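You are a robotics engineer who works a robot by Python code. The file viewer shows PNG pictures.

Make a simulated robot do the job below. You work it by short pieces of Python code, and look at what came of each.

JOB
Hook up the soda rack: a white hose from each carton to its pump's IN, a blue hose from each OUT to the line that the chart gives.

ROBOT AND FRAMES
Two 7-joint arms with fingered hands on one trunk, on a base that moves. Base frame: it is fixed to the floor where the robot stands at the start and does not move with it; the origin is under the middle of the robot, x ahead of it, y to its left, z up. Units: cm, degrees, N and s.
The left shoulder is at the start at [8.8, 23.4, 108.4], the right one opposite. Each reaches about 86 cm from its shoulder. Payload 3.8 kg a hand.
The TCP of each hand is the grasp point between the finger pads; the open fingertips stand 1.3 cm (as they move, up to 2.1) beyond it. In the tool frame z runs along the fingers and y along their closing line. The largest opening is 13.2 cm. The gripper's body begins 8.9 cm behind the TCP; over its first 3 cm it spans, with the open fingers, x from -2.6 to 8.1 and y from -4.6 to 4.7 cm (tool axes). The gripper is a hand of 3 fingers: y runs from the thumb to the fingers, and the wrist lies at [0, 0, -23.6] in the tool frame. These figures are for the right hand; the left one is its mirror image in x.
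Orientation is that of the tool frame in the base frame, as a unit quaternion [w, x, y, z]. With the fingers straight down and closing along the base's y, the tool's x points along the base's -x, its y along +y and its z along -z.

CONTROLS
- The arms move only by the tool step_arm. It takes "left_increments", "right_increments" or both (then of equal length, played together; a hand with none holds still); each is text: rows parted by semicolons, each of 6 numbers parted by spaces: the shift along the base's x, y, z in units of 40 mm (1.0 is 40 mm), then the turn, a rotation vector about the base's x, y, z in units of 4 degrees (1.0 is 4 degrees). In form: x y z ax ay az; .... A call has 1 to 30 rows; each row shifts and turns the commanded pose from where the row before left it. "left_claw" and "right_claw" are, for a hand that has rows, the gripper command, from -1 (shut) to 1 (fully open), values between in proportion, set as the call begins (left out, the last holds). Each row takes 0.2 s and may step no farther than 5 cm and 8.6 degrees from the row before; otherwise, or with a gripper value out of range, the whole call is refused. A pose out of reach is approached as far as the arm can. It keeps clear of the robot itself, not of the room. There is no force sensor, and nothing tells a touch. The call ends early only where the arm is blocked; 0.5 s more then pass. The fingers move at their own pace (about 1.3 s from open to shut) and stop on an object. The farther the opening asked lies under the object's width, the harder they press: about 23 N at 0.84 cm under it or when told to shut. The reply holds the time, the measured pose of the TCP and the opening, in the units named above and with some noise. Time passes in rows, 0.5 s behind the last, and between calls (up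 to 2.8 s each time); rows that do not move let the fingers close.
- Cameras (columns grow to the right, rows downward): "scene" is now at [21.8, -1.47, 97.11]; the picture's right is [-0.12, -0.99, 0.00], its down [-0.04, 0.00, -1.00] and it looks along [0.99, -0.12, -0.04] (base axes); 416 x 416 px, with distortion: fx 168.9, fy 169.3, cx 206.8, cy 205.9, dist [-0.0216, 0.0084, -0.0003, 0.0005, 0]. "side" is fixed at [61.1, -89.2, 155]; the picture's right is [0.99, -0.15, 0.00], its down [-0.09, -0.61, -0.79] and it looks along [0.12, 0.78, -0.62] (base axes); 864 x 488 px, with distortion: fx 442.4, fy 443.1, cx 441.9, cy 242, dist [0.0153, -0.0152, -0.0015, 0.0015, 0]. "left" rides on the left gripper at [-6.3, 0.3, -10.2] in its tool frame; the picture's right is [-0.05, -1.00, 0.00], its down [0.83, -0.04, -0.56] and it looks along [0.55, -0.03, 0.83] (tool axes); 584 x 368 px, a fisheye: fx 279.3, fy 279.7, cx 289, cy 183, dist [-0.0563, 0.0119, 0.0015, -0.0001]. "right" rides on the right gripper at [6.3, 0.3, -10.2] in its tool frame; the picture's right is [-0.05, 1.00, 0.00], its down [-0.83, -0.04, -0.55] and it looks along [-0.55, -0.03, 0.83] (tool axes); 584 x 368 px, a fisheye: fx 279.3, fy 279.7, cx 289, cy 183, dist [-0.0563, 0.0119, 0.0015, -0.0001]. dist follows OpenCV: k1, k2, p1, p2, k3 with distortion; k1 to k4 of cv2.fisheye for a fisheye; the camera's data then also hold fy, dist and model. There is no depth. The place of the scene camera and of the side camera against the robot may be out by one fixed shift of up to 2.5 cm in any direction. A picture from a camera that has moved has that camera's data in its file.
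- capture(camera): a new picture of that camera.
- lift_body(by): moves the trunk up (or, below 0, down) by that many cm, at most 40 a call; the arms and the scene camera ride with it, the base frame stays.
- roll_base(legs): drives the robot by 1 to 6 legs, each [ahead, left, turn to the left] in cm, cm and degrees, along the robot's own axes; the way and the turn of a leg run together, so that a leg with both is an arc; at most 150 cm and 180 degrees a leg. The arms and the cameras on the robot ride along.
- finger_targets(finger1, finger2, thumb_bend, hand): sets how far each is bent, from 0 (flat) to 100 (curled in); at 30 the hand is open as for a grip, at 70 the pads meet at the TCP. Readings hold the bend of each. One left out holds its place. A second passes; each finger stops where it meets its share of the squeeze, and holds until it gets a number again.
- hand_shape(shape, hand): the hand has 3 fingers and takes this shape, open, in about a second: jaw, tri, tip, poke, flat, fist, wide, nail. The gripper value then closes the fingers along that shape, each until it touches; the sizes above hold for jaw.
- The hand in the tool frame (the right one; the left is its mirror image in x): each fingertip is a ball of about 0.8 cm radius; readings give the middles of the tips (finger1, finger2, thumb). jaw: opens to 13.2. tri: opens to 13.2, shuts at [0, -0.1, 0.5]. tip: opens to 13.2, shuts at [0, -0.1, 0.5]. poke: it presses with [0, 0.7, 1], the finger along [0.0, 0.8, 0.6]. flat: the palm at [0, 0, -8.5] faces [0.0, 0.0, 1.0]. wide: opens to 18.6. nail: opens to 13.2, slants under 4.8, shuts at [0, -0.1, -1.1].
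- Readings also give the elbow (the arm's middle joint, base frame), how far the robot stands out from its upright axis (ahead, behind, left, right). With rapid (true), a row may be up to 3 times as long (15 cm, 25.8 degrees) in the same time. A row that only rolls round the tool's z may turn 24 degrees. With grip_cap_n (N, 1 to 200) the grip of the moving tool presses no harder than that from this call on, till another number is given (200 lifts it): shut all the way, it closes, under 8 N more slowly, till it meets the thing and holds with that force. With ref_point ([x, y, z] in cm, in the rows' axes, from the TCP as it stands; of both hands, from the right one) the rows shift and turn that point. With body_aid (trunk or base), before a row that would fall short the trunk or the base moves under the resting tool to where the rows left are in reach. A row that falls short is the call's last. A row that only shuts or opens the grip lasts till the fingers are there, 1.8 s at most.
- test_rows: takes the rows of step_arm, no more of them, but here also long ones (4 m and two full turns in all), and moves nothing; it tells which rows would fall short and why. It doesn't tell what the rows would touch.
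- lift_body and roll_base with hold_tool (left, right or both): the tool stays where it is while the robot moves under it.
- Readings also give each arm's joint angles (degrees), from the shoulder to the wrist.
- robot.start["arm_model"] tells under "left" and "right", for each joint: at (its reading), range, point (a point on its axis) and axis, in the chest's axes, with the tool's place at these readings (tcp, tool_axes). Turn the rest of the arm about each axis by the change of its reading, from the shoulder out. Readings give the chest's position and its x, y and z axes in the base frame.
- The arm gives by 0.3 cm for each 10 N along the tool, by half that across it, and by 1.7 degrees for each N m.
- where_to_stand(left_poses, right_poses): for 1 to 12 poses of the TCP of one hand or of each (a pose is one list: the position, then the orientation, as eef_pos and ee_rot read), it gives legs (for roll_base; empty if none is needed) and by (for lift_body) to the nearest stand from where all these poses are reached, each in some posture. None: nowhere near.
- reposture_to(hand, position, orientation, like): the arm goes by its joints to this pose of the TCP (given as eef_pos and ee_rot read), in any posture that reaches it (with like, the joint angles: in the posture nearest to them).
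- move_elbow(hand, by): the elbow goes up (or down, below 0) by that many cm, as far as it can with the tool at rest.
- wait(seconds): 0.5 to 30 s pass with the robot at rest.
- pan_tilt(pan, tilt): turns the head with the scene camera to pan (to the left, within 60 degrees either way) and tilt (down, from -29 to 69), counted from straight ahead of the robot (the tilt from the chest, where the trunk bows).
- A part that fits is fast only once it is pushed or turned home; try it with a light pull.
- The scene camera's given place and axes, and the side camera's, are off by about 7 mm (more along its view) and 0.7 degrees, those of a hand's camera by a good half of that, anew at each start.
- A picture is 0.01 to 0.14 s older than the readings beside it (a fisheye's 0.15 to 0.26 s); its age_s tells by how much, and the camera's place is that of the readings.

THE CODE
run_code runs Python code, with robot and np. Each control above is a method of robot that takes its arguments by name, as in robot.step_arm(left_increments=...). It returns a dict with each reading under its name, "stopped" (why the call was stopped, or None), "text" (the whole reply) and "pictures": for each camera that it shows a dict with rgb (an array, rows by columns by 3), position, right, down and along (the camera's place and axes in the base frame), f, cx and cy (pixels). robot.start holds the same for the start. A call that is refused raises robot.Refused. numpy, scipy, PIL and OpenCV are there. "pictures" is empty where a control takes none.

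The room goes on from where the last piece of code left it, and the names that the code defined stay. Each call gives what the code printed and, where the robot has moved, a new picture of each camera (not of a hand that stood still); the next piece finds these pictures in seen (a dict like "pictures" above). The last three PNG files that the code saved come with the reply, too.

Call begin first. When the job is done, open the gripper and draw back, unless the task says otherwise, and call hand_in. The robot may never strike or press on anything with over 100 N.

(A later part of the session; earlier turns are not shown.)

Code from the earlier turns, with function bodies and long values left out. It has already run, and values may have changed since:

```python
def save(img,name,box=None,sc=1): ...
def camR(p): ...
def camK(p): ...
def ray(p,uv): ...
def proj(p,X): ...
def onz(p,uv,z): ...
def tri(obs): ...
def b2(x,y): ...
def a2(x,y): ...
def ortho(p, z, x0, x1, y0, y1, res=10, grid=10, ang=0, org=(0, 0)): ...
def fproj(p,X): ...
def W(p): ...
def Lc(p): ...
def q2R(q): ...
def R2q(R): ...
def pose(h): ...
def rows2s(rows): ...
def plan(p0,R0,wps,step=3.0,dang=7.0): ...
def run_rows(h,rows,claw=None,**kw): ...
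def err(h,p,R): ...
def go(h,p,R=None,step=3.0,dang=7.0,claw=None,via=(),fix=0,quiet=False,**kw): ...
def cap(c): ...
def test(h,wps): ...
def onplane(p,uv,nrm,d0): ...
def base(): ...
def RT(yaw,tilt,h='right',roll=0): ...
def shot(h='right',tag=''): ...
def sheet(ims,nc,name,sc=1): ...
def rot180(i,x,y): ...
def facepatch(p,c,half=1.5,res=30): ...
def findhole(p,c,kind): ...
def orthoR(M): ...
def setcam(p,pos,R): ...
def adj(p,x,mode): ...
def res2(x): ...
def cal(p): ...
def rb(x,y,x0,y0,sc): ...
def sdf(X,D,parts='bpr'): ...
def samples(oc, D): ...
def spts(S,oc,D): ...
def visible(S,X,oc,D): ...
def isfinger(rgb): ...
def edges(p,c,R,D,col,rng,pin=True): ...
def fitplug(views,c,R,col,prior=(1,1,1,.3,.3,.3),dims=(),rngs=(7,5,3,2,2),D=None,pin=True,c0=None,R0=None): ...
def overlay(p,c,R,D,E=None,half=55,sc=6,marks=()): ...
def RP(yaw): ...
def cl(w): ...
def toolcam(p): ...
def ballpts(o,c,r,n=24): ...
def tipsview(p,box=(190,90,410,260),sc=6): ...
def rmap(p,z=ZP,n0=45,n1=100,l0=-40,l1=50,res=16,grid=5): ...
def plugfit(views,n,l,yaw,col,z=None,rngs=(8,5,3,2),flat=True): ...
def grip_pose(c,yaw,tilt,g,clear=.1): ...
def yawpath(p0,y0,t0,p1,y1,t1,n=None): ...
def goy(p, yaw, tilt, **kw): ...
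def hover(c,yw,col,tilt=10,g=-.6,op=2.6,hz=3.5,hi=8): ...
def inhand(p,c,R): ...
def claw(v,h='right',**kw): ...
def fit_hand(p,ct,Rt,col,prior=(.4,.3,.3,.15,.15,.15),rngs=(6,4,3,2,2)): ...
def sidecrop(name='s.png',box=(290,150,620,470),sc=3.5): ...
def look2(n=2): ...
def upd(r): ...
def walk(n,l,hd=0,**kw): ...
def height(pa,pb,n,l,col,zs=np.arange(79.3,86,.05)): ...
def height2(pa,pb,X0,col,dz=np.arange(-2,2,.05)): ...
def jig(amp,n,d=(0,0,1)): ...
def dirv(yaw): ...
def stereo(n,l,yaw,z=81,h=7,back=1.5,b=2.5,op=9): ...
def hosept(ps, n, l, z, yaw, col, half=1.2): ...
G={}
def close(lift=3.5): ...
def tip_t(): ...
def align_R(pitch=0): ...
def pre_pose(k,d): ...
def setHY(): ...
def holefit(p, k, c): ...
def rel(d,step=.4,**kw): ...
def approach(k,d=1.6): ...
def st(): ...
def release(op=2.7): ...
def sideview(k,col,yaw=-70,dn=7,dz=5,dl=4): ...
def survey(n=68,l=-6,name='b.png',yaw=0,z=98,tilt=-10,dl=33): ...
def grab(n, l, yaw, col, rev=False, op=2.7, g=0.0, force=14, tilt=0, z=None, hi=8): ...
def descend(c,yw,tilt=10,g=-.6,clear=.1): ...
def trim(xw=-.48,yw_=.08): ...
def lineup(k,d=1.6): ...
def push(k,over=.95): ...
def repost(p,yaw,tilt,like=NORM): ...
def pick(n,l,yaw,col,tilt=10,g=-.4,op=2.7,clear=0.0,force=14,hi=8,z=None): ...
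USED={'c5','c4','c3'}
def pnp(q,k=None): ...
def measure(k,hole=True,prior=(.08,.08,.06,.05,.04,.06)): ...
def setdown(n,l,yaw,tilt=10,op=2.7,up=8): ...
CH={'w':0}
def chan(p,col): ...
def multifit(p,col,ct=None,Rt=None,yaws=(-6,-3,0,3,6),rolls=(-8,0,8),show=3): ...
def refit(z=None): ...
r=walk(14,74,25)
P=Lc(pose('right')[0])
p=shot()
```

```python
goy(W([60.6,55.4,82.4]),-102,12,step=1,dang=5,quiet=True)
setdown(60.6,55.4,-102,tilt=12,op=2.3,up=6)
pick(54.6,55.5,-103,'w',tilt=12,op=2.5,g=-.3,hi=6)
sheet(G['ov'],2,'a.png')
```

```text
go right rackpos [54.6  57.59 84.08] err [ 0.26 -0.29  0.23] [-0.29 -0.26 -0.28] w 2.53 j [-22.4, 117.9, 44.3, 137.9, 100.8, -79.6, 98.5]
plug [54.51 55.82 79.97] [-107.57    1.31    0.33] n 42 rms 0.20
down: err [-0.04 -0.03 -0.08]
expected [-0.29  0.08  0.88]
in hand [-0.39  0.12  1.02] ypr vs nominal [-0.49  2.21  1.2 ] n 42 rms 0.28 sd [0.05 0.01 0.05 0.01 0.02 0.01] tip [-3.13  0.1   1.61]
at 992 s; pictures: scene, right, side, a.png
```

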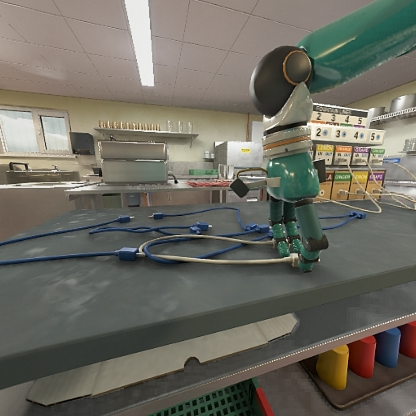

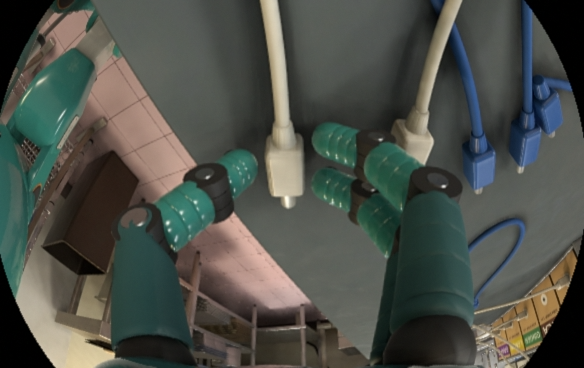

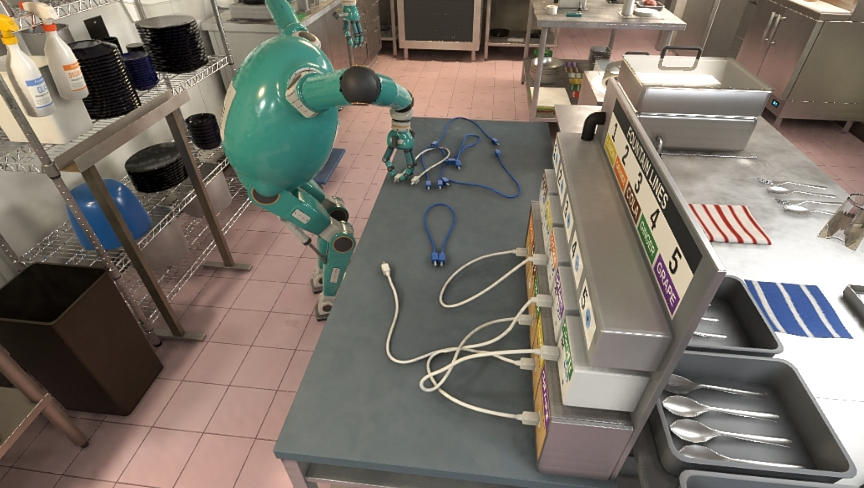

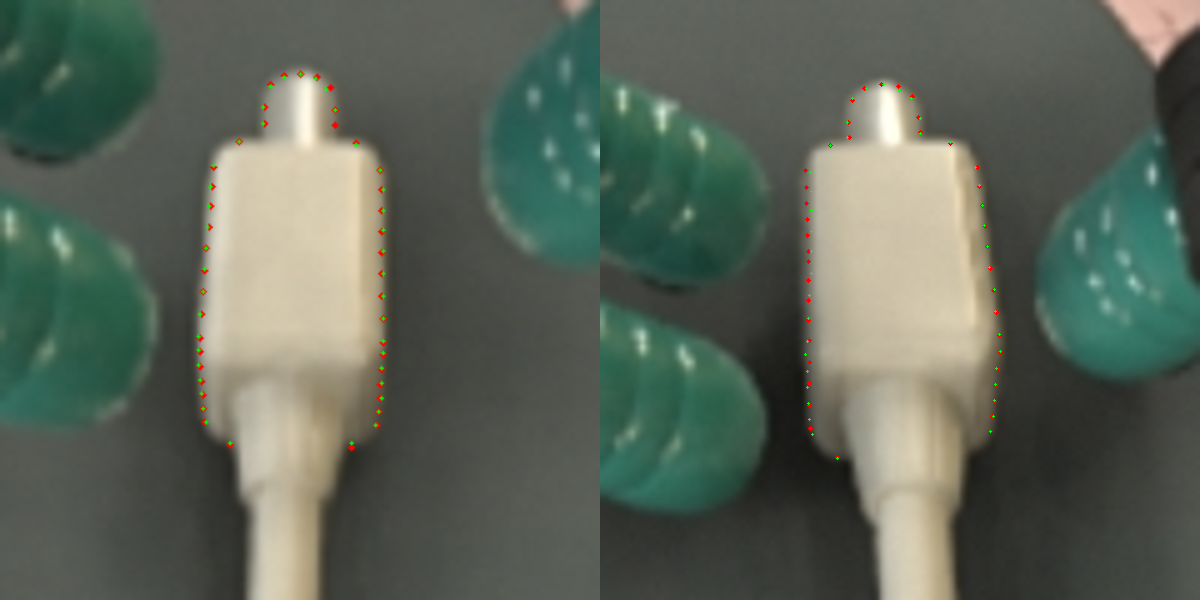

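```python
rel([0,0,-.18]);G['ct']=G['ct']-[0,0,.18]
close(4)
ims=[]
goy(W([60,64,96]),-70,15,step=2,quiet=True);ims.append(cap('scene')['rgb'])
goy(W([66,72,110]),-30,35,step=1.5);ims.append(cap('scene')['rgb'])
goy(W([69,74,122]),-5,55,step=1.5);ims.append(cap('scene')['rgb'])
sheet([i[60:300,60:340] for i in ims],3,'b.png',2.2)
```

```text
w 1.38
in hand [-0.32 -0.03  0.86] ypr vs nominal [-1.36  2.53 -0.74] n 32 rms 0.22 sd [0.06 0.01 0.07 0.02 0.02 0.01] tip [-3.05 -0.1   1.46]
w 1.36
in hand [-0.34 -0.05  0.88] ypr vs nominal [-1.54  2.16 -1.12] n 31 rms 0.28 sd [0.07 0.01 0.06 0.02 0.02 0.01] tip [-3.08 -0.13  1.47]
go right rackpos [ 66.05  72.03 110.19] err [-0.06 -0.01 -0.19] [-0.11 -0.16  0.43] w 1.39 j [-17.3, 146.7, 78.1, 106.9, 101.0, -108.1, 26.8]
go right rackpos [ 68.74  73.96 122.  ] err [ 0.26 -0.03 -0.  ] [ 0.21  0.07 -0.38] w 1.32 j [-6.1, 143.4, 79.2, 108.7, 84.8, -102.5, -1.1]
at 1003 s; pictures: scene, right, side, a.png, b.png
```

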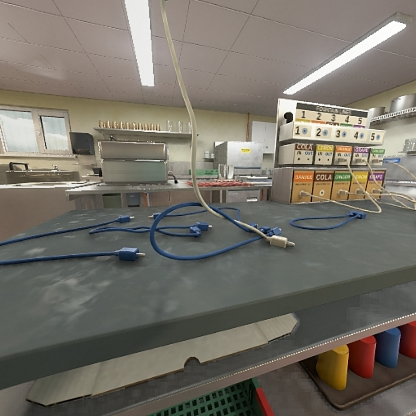

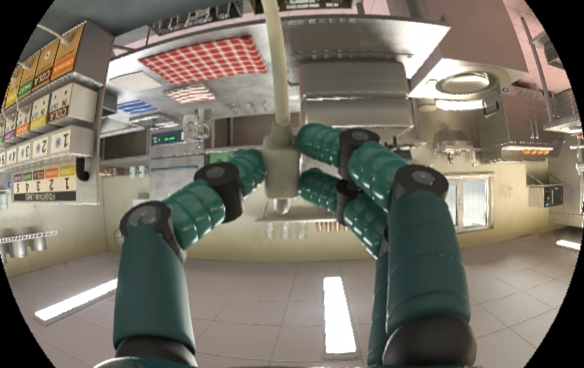

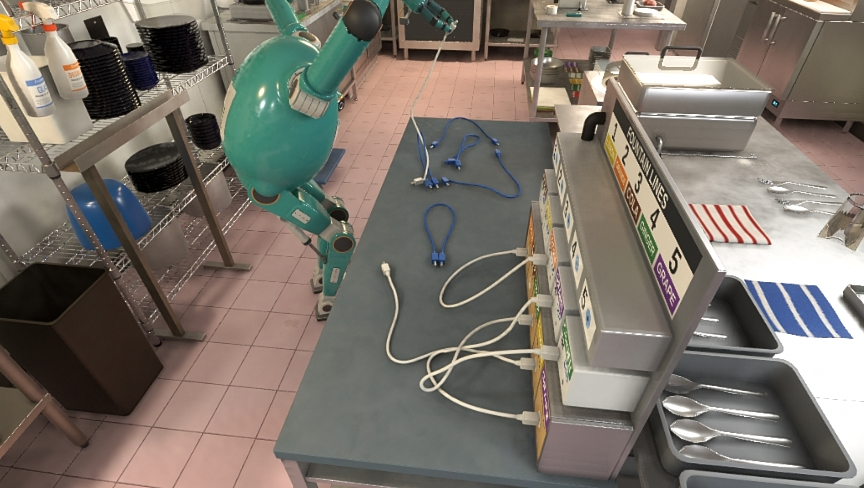

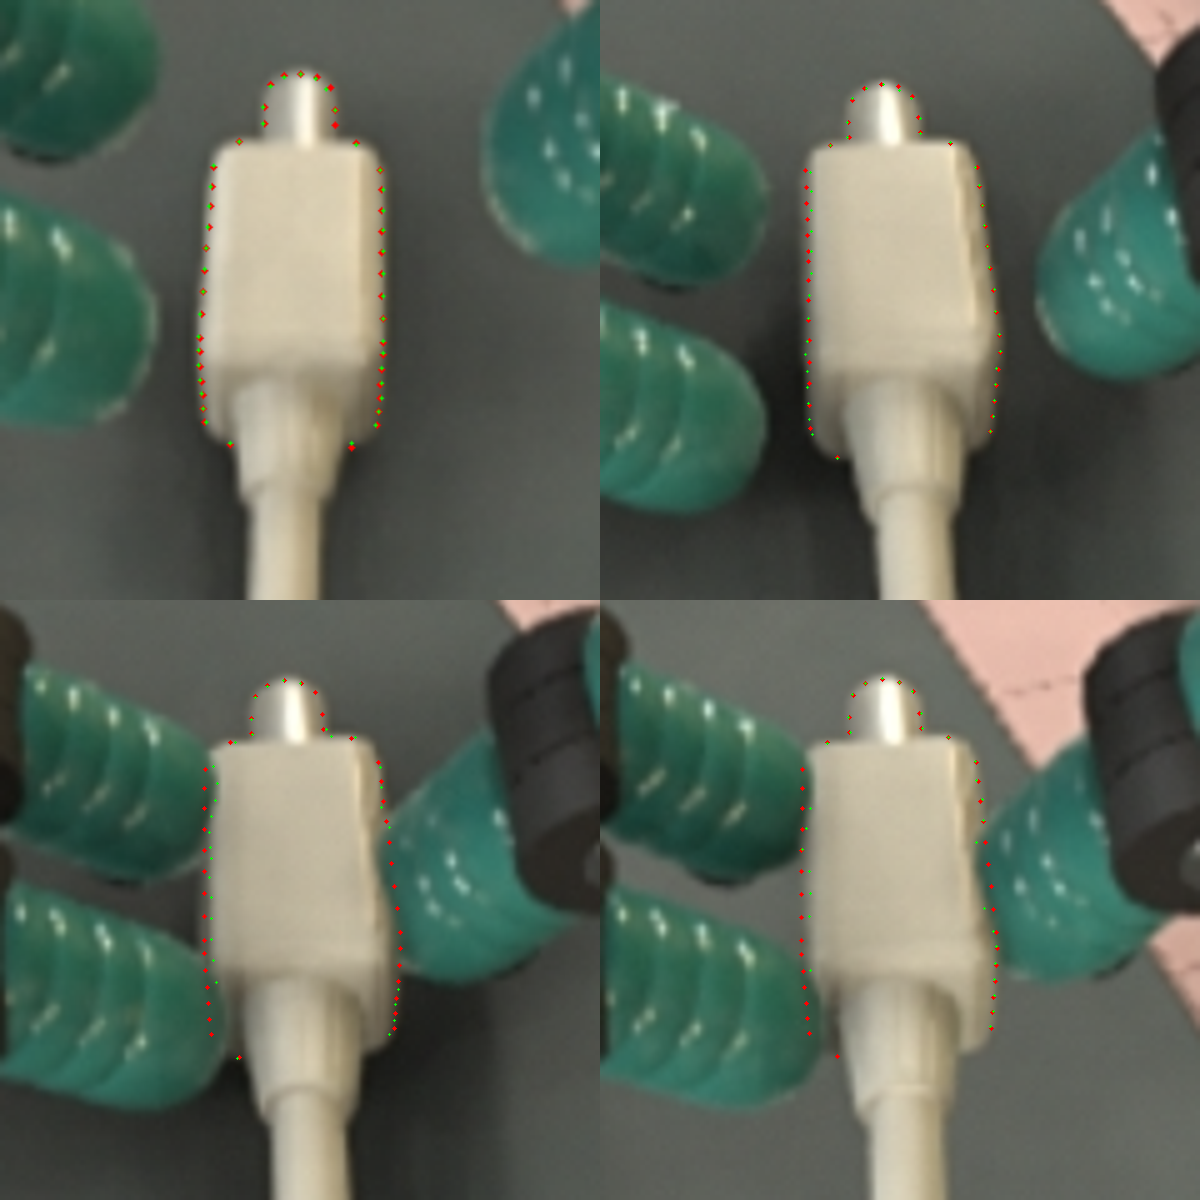

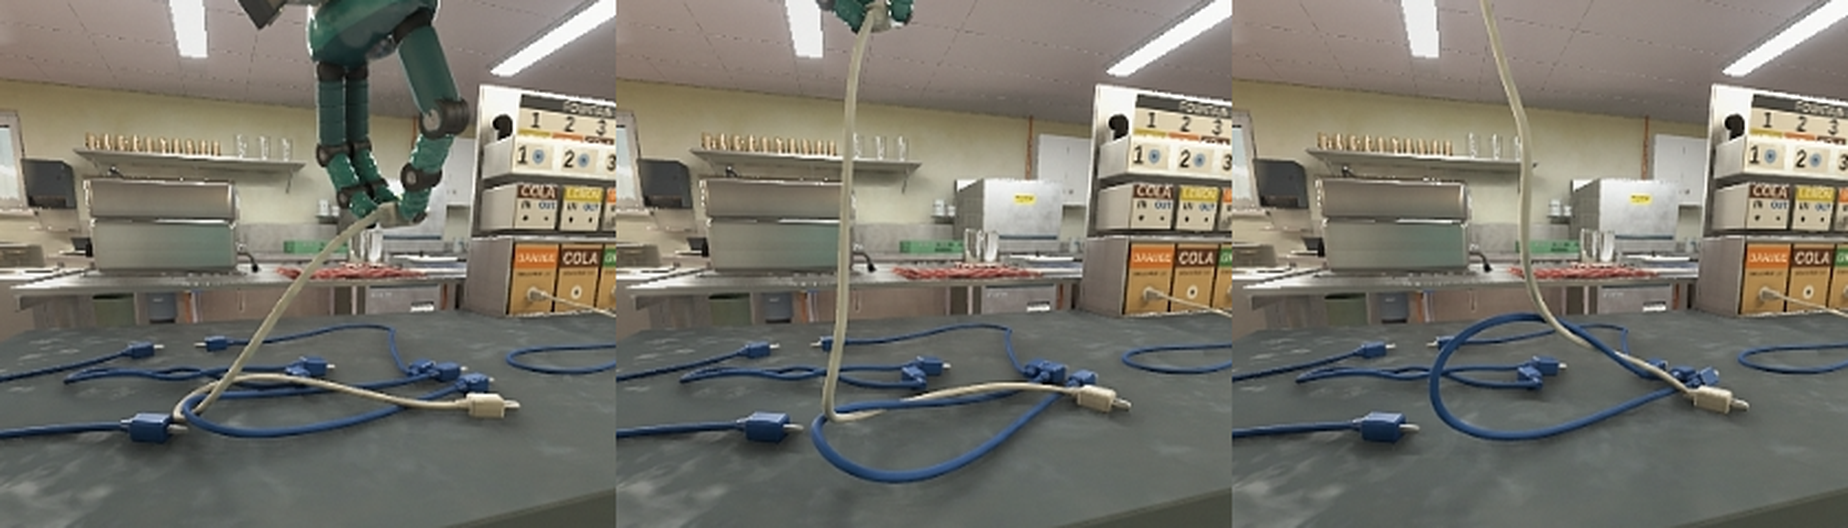

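```python
ims=[]
goy(W([70,74,128]),0,62,step=1,quiet=True);ims.append(cap('scene')['rgb'])
goy(W([71,73,134]),0,68,step=1,quiet=True);ims.append(cap('scene')['rgb'])
goy(W([71,72,140]),0,72,step=1);upd(robot.wait(seconds=1));ims.append(cap('scene')['rgb'])
sheet([i[60:300,60:340] for i in ims],3,'b.png',2.2)
```

```text
go right rackpos [ 70.91  72.03 140.06] err [ 0.08 -0.05 -0.06] [-0.27  0.06  0.15] w 1.32 j [3.0, 146.2, 81.1, 89.1, 72.6, -99.0, -25.3]
at 1010 s; pictures: scene, right, side, b.png
```

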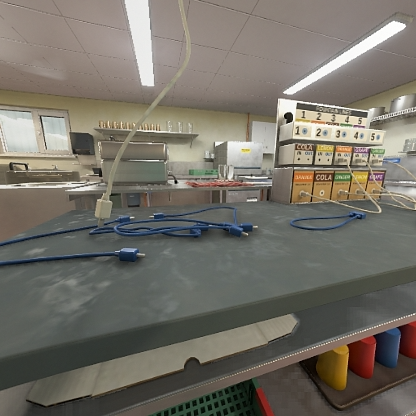

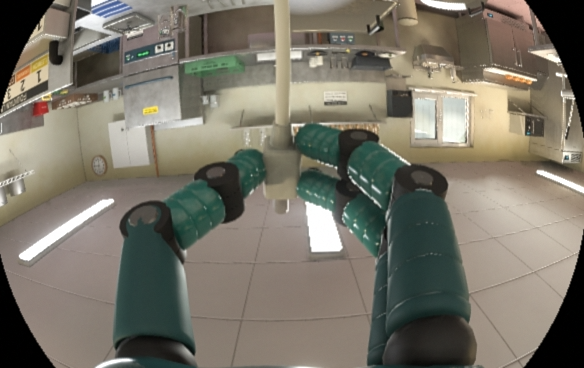

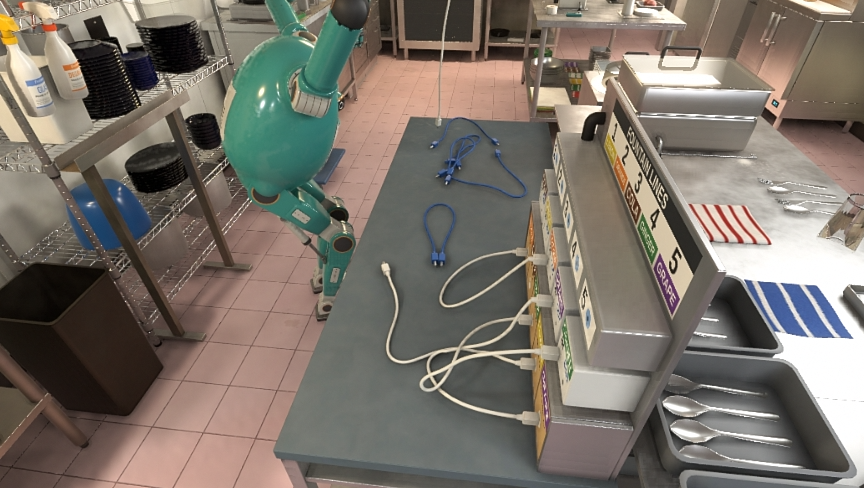

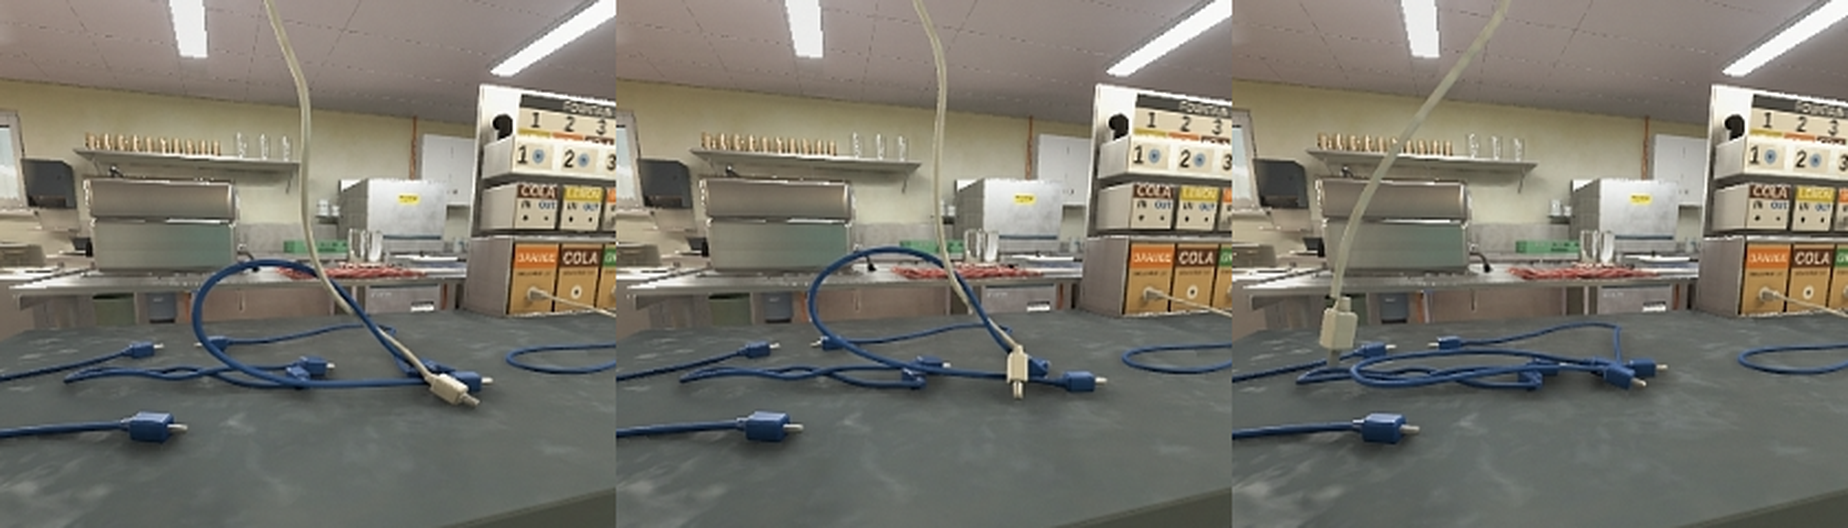

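```python
goy(W([74,68,142]),0,72,step=1,quiet=True)
r=walk(19,48,25)
upd(robot.wait(seconds=3))
goy(W([83,41,141]),0,72,step=1)
upd(robot.wait(seconds=4));None
```

```text
base (array([18.49, 48.41]), 24.6) hand [ 78.8   41.21 141.92]
go right rackpos [ 82.93  41.05 140.9 ] err [ 0.06 -0.06  0.1 ] [ 0.04 -0.3  -0.15] w 1.4 j [0.7, 142.1, 77.4, 80.4, 70.5, -89.5, -35.8]
at 1027 s; pictures: scene, right, left, side
```

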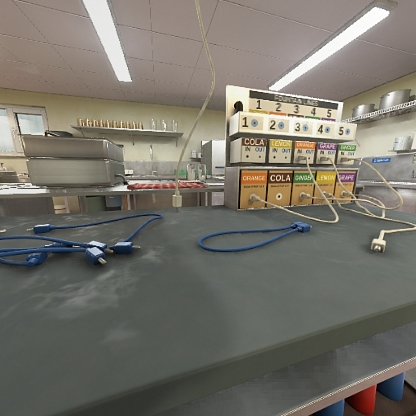

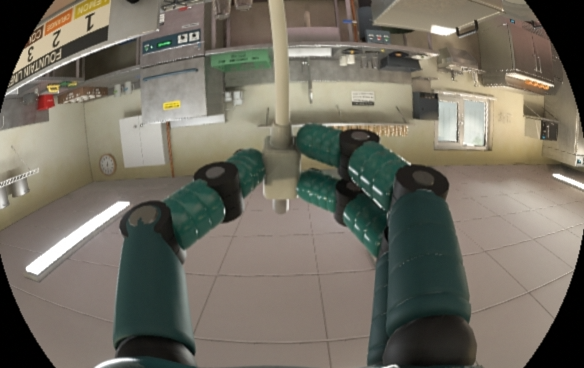

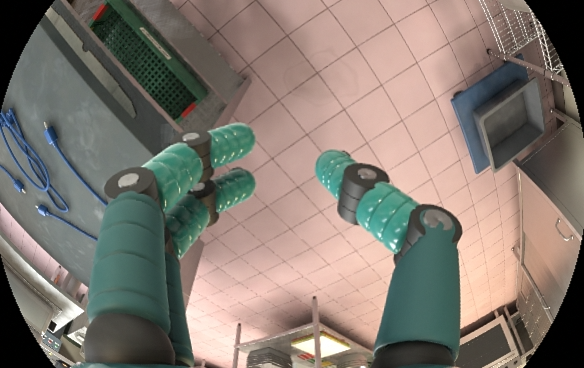

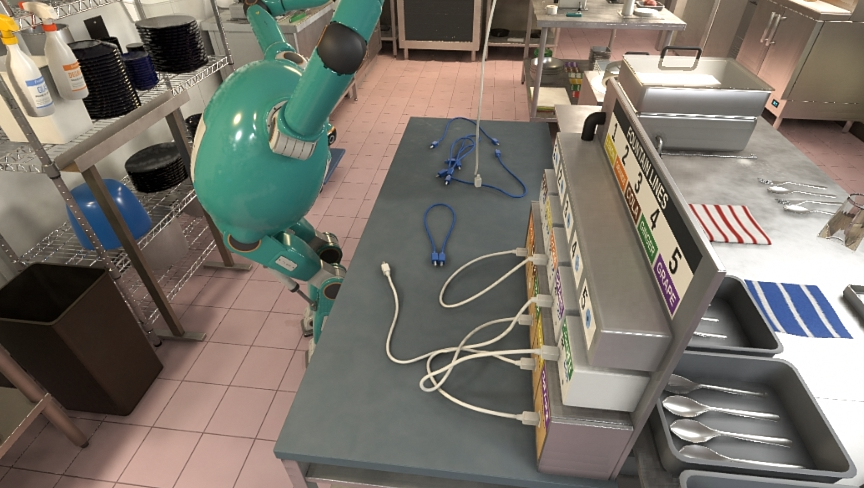

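```python
ims=[]
goy(W([84,40,134]),0,70,step=1,quiet=True);ims.append(cap('scene')['rgb'])
goy(W([85,31,129]),0,62,step=1.2,quiet=True);ims.append(cap('scene')['rgb'])
goy(W([85,20,120]),0,48,step=1.2);ims.append(cap('scene')['rgb'])
goy(W([84,11,108]),0,25,step=1.2);ims.append(cap('scene')['rgb'])
sheet([i[60:300,120:360] for i in ims],4,'b.png',2)
```

```text
go right rackpos [ 85.03  19.99 119.82] err [-0.03  0.02  0.18] [-0.1   0.08 -0.04] w 1.26 j [2.6, 105.1, 69.9, 97.4, 77.4, -95.6, -51.6]
go right rackpos [ 84.11  10.93 107.99] err [-0.09  0.09  0.01] [-0.03  0.02 -0.24] w 1.26 j [-6.8, 98.6, 67.9, 85.4, 85.2, -101.4, -66.8]
at 1040 s; pictures: scene, right, side, b.png
```

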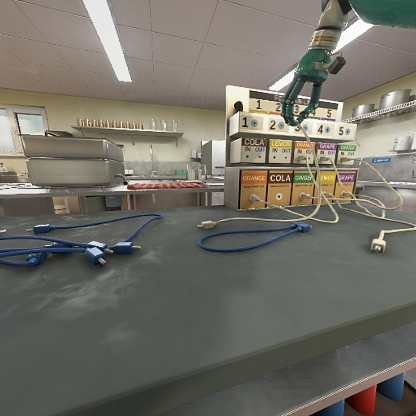

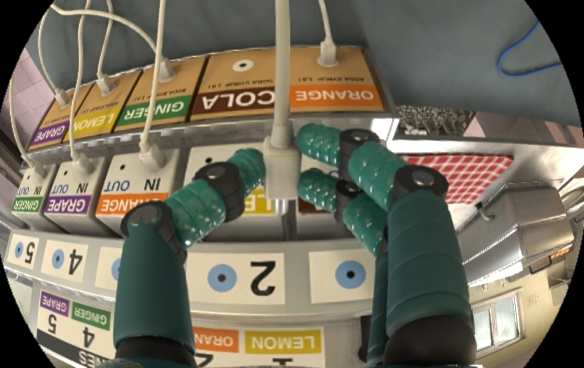

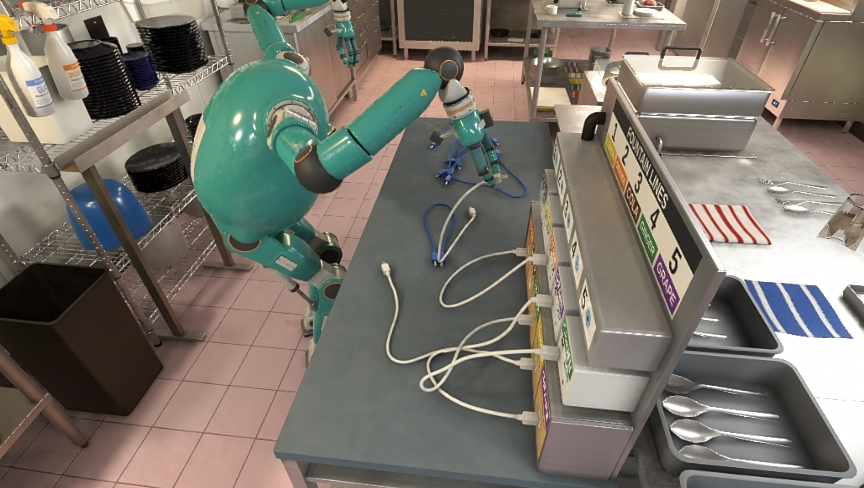

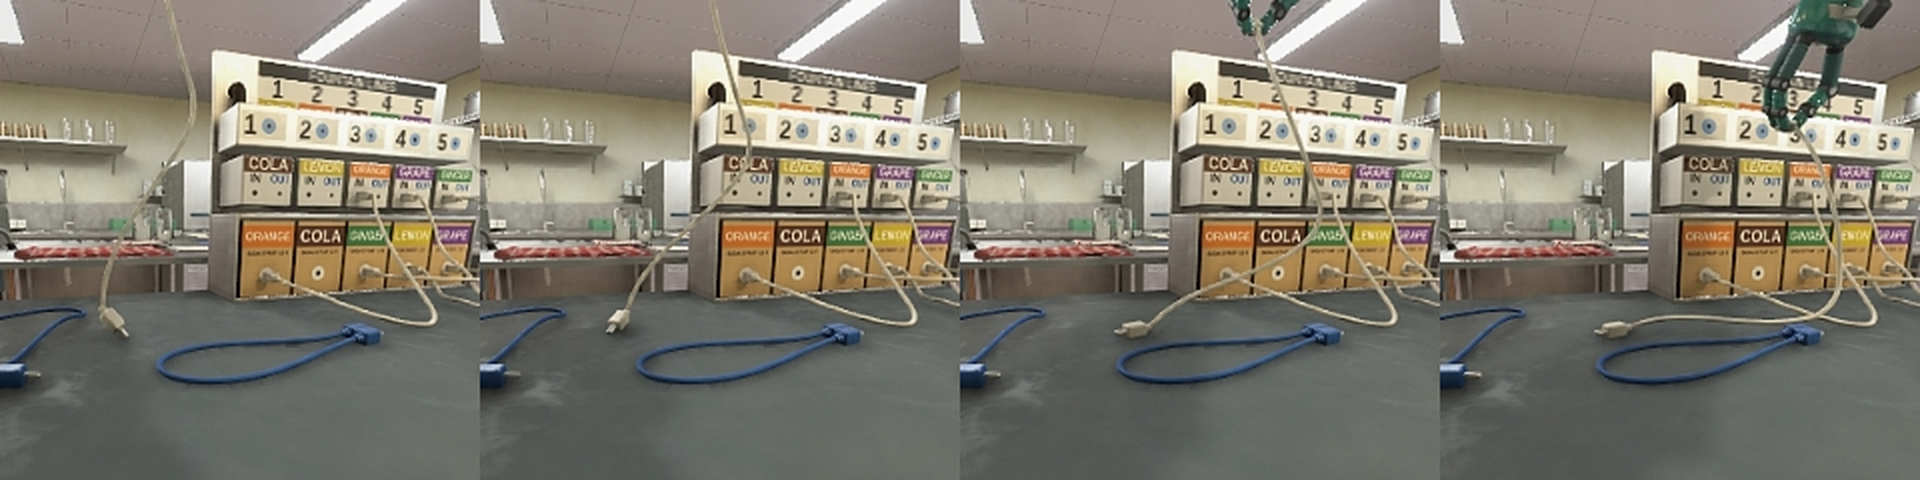

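```python
goy(W([85,8,103]),0,14,step=1.2,quiet=True)
walk(20.5,28,25,hold_tool='right')
ims=[]
goy(W([87.5,7,93]),0,12,step=1.2);ims.append(cap('side')['rgb'])
goy(W([88,6,87]),0,12,step=1);ims.append(cap('side')['rgb'])
sheet([i[150:400,350:580] for i in ims],2,'a.png',3)
o=refit(.87);save(o,'b.png')
```

```text
base (array([20.46, 28.21]), 24.799999999999997) hand [ 84.82   8.04 103.07]
go right rackpos [87.54  7.09 93.12] err [-0.06 -0.07 -0.12] [ 0.11  0.26 -0.02] w 1.26 j [-25.3, 120.7, 49.9, 90.3, 104.5, -73.9, -46.4]
go right rackpos [88.06  5.85 86.73] err [-0.02  0.16  0.27] [-0.05 -0.19 -0.15] w 1.26 j [-31.6, 121.6, 45.5, 90.7, 104.6, -63.5, -47.2]
in hand [-0.59 -0.09  0.93] ypr vs nominal [-4.91 -1.29 -1.61] n 28 rms 0.31 sd [0.06 0.01 0.04 0.02 0.03 0.01] tip [-3.34 -0.33  1.35]
at 1051 s; pictures: scene, right, left, side, a.png, b.png
```

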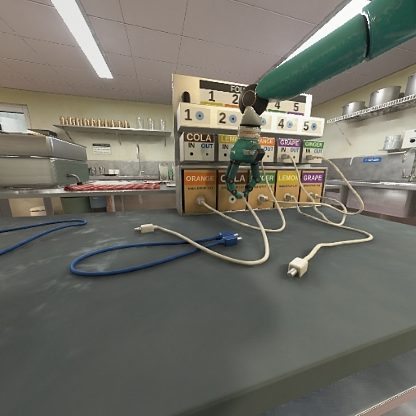

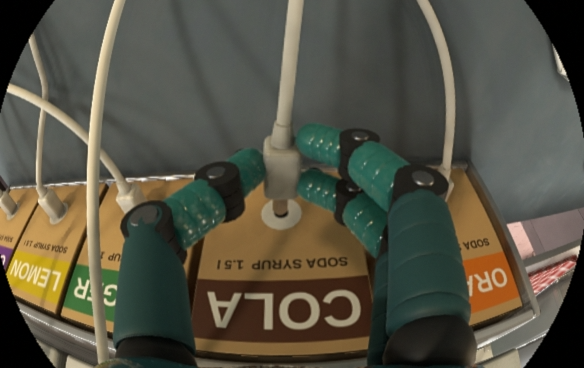

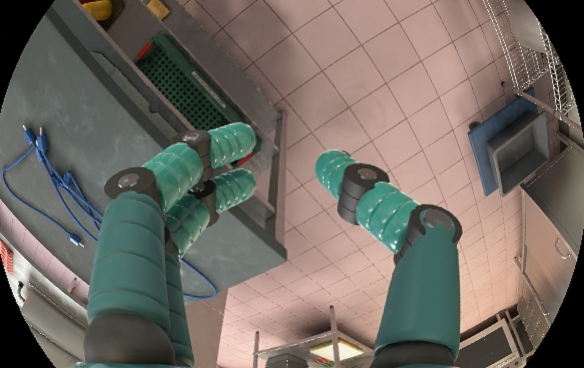

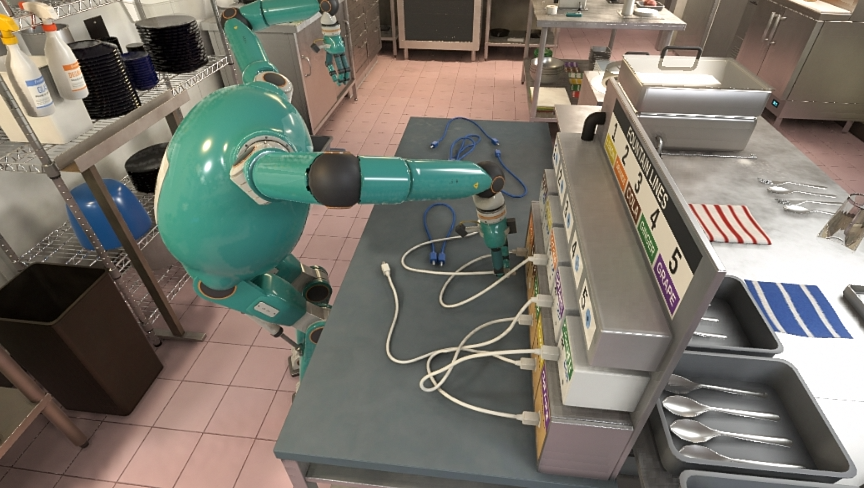

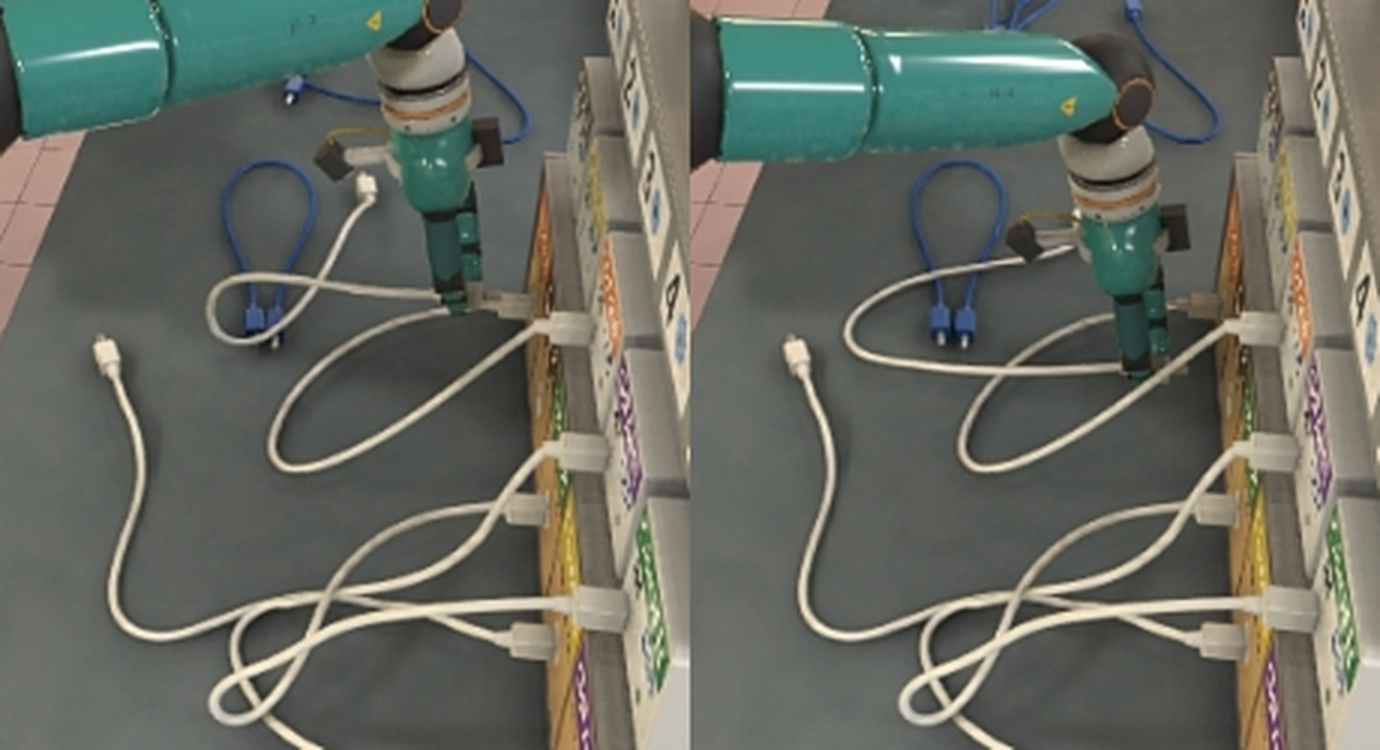

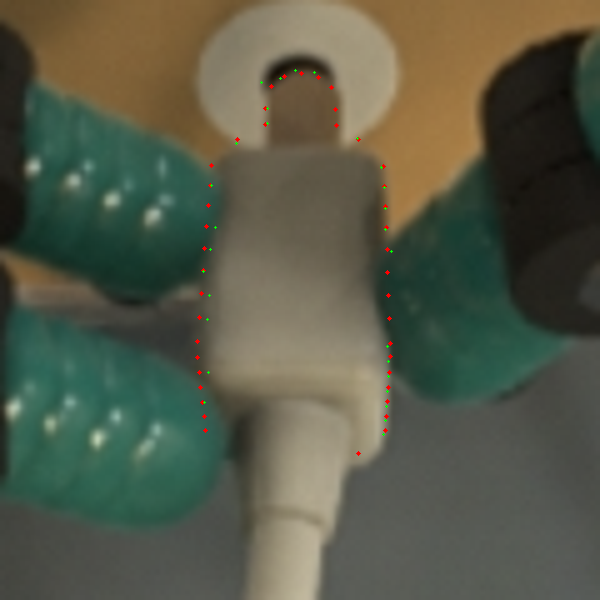

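```python
goy(W([87.5,5.5,84.5]),4,10,step=1)
def avgshot(n=3):
    ps=[shot() for i in range(n)]
    pa=dict(ps[-1]);pa['rgb']=np.mean([q['rgb'] for q in ps],0).round().astype(np.uint8);return pa
pa=avgshot()
CH['w']=2
o=multifit(pa,'w',yaws=(-3,0,3),rolls=(-5,0,5));save(o,'a.png')
im=pa['rgb'][120:240,235:345][::-1,::-1].astype(float)
save(np.clip((im-30)*2.0,0,255).astype(np.uint8),'b.png',None,7)
```

```text
go right rackpos [87.4   5.44 84.55] err [ 0.11  0.04 -0.05] [ 0.17 -0.22  0.26] w 1.26 j [-34.4, 122.5, 44.4, 90.0, 106.7, -60.9, -52.3]
score 14.2 [-0.52 -0.09  0.92] [-5.54 -3.71 -0.94] n 27 tip [-3.29 -0.36  1.22]
score 13.8 [-0.56 -0.09  0.95] [-5.04 -3.42 -1.81] n 28 tip [-3.33 -0.34  1.27]
score 13.6 [-0.64 -0.12  1.  ] [-5.31 -2.32 -0.22] n 28 tip [-3.4  -0.38  1.38]
at 1053 s; pictures: scene, right, side, a.png, b.png
```

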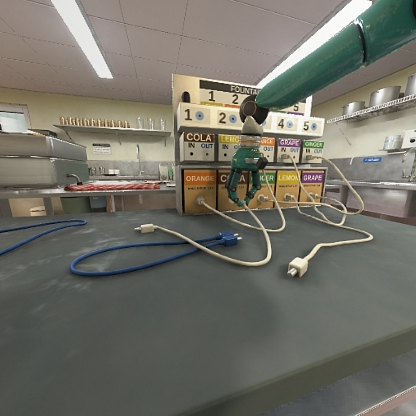

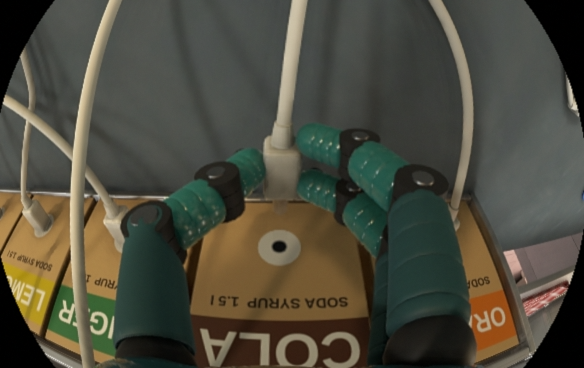

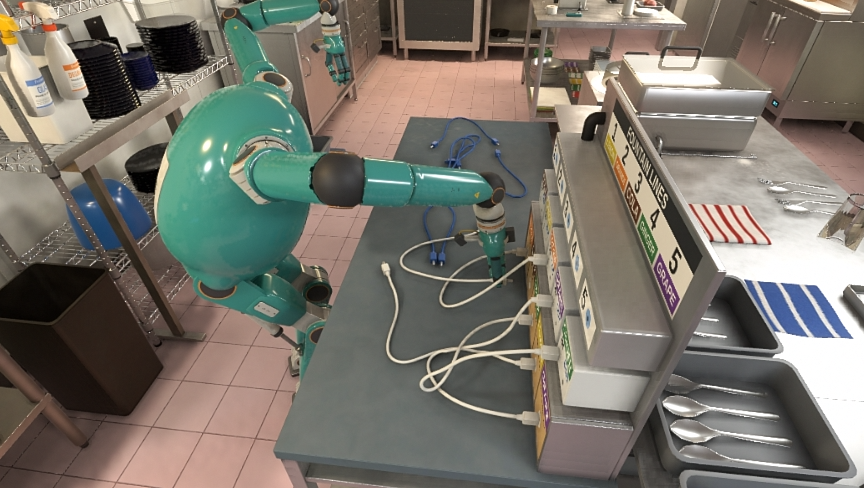

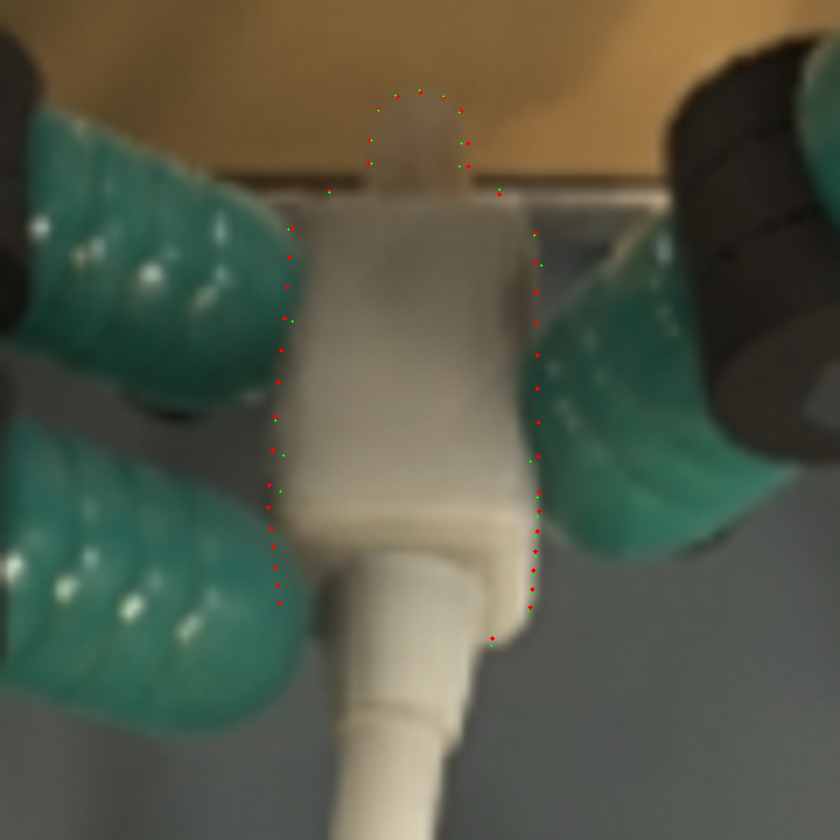

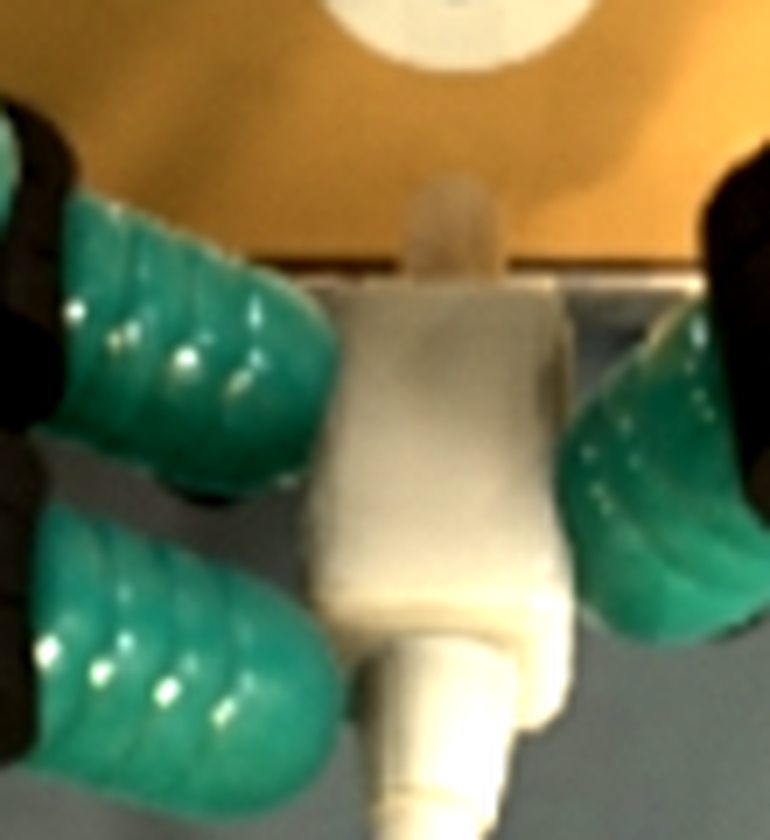

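```python
e=lineup('c2');print(e);save(G['im'],'b.png')
```

```text
in hand [-0.5  -0.12  0.94] ypr vs nominal [-5.57 -4.22  2.58] n 28 rms 0.31 sd [0.04 0.01 0.04 0.02 0.02 0.01] tip [-3.27 -0.39  1.22]
go right rackpos [89.77  5.52 84.74] err [-0.15 -0.16 -0.04] [-0.    0.18 -0.2 ] w 1.26 j [-39.5, 129.1, 45.3, 77.5, 117.8, -62.9, -64.3]
in hand [-0.5  -0.12  0.94] ypr vs nominal [-5.92 -4.52  2.24] n 31 rms 0.32 sd [0.02 0.01 0.02 0.01 0.02 0.01] tip [-3.28 -0.4   1.21]
pnp ['c2'] shift [-0.04  0.04 -0.04] res 0.01
tip - hole [-1.5   0.14  0.03] axis yaw -0.1 pitch 0.6 w 1.26
in hand [-0.5  -0.11  0.95] ypr vs nominal [-5.87 -4.74  2.07] n 32 rms 0.32 sd [0.02 0.01 0.02 0.01 0.01 0.01] tip [-3.28 -0.4   1.2 ]
pnp ['c2'] shift [-0.05 -0.02 -0.06] res 0.01
tip - hole [-1.37 -0.05  0.01] axis yaw -0.1 pitch 0.9 w 1.26
[-1.37 -0.05  0.01]
at 1057 s; pictures: scene, right, side, b.png
```

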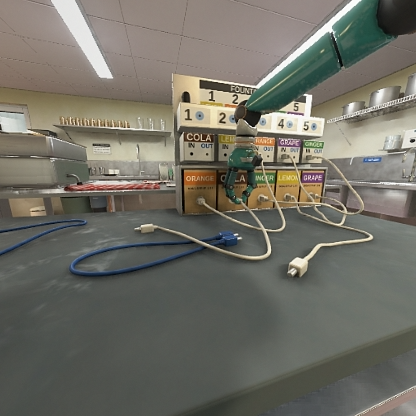

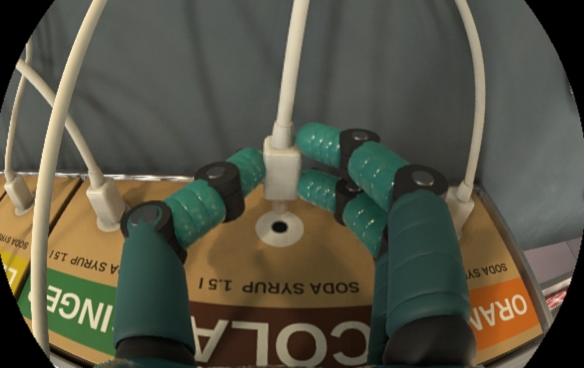

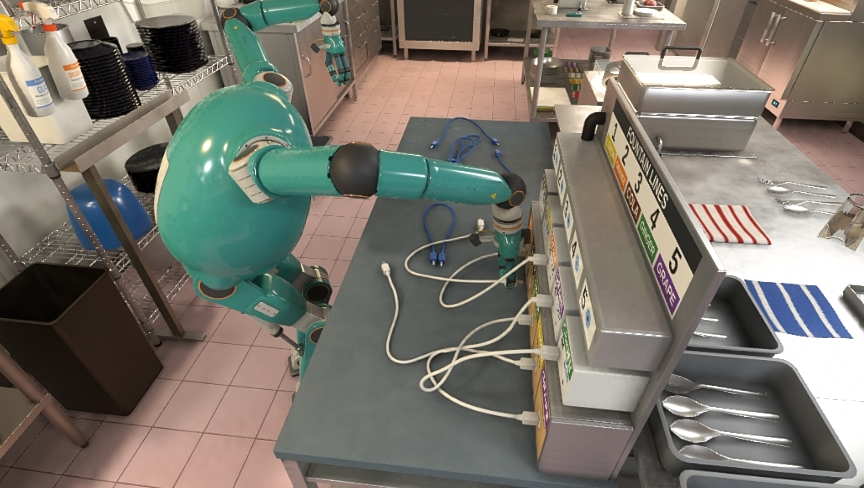

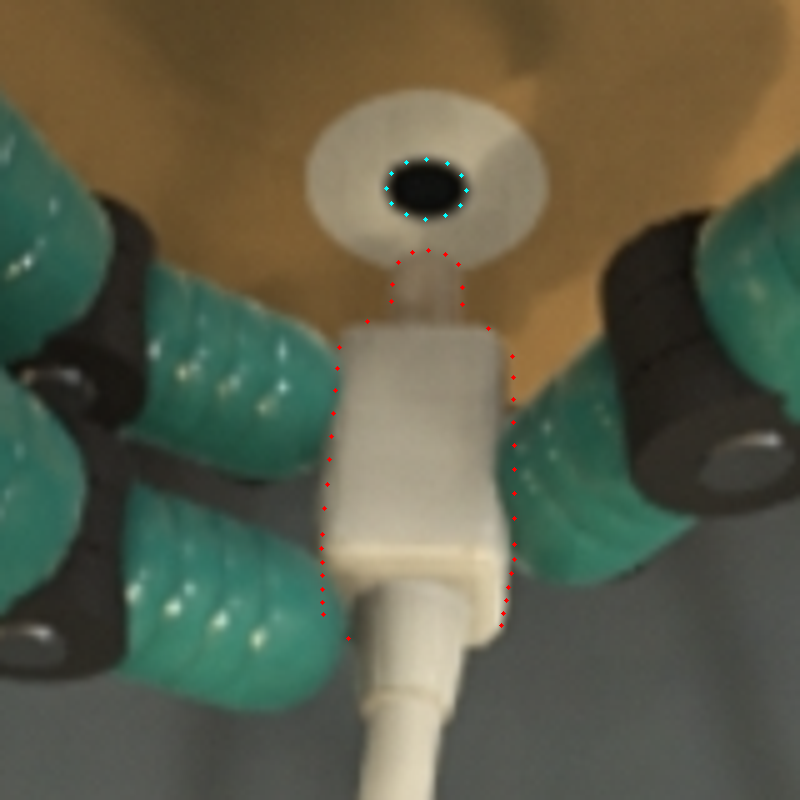

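```python
ok=push('c2');print(ok)
if ok:
    USED.add('c2');release()
    goy(W([87,7,94]),0,8,step=1.5)
CH['w']=0
```

```text
in hand [-0.48 -0.11  0.95] ypr vs nominal [-4.84 -4.98  1.4 ] n 32 rms 0.33 sd [0.03 0.01 0.02 0.01 0.02 0.01] tip [-3.26 -0.35  1.19]
tip - hole [0.26 0.08 0.03] axis yaw 1.1 pitch 0.3 w 1.41
NOT IN
False
at 1062 s; pictures: scene, side, c.png
```

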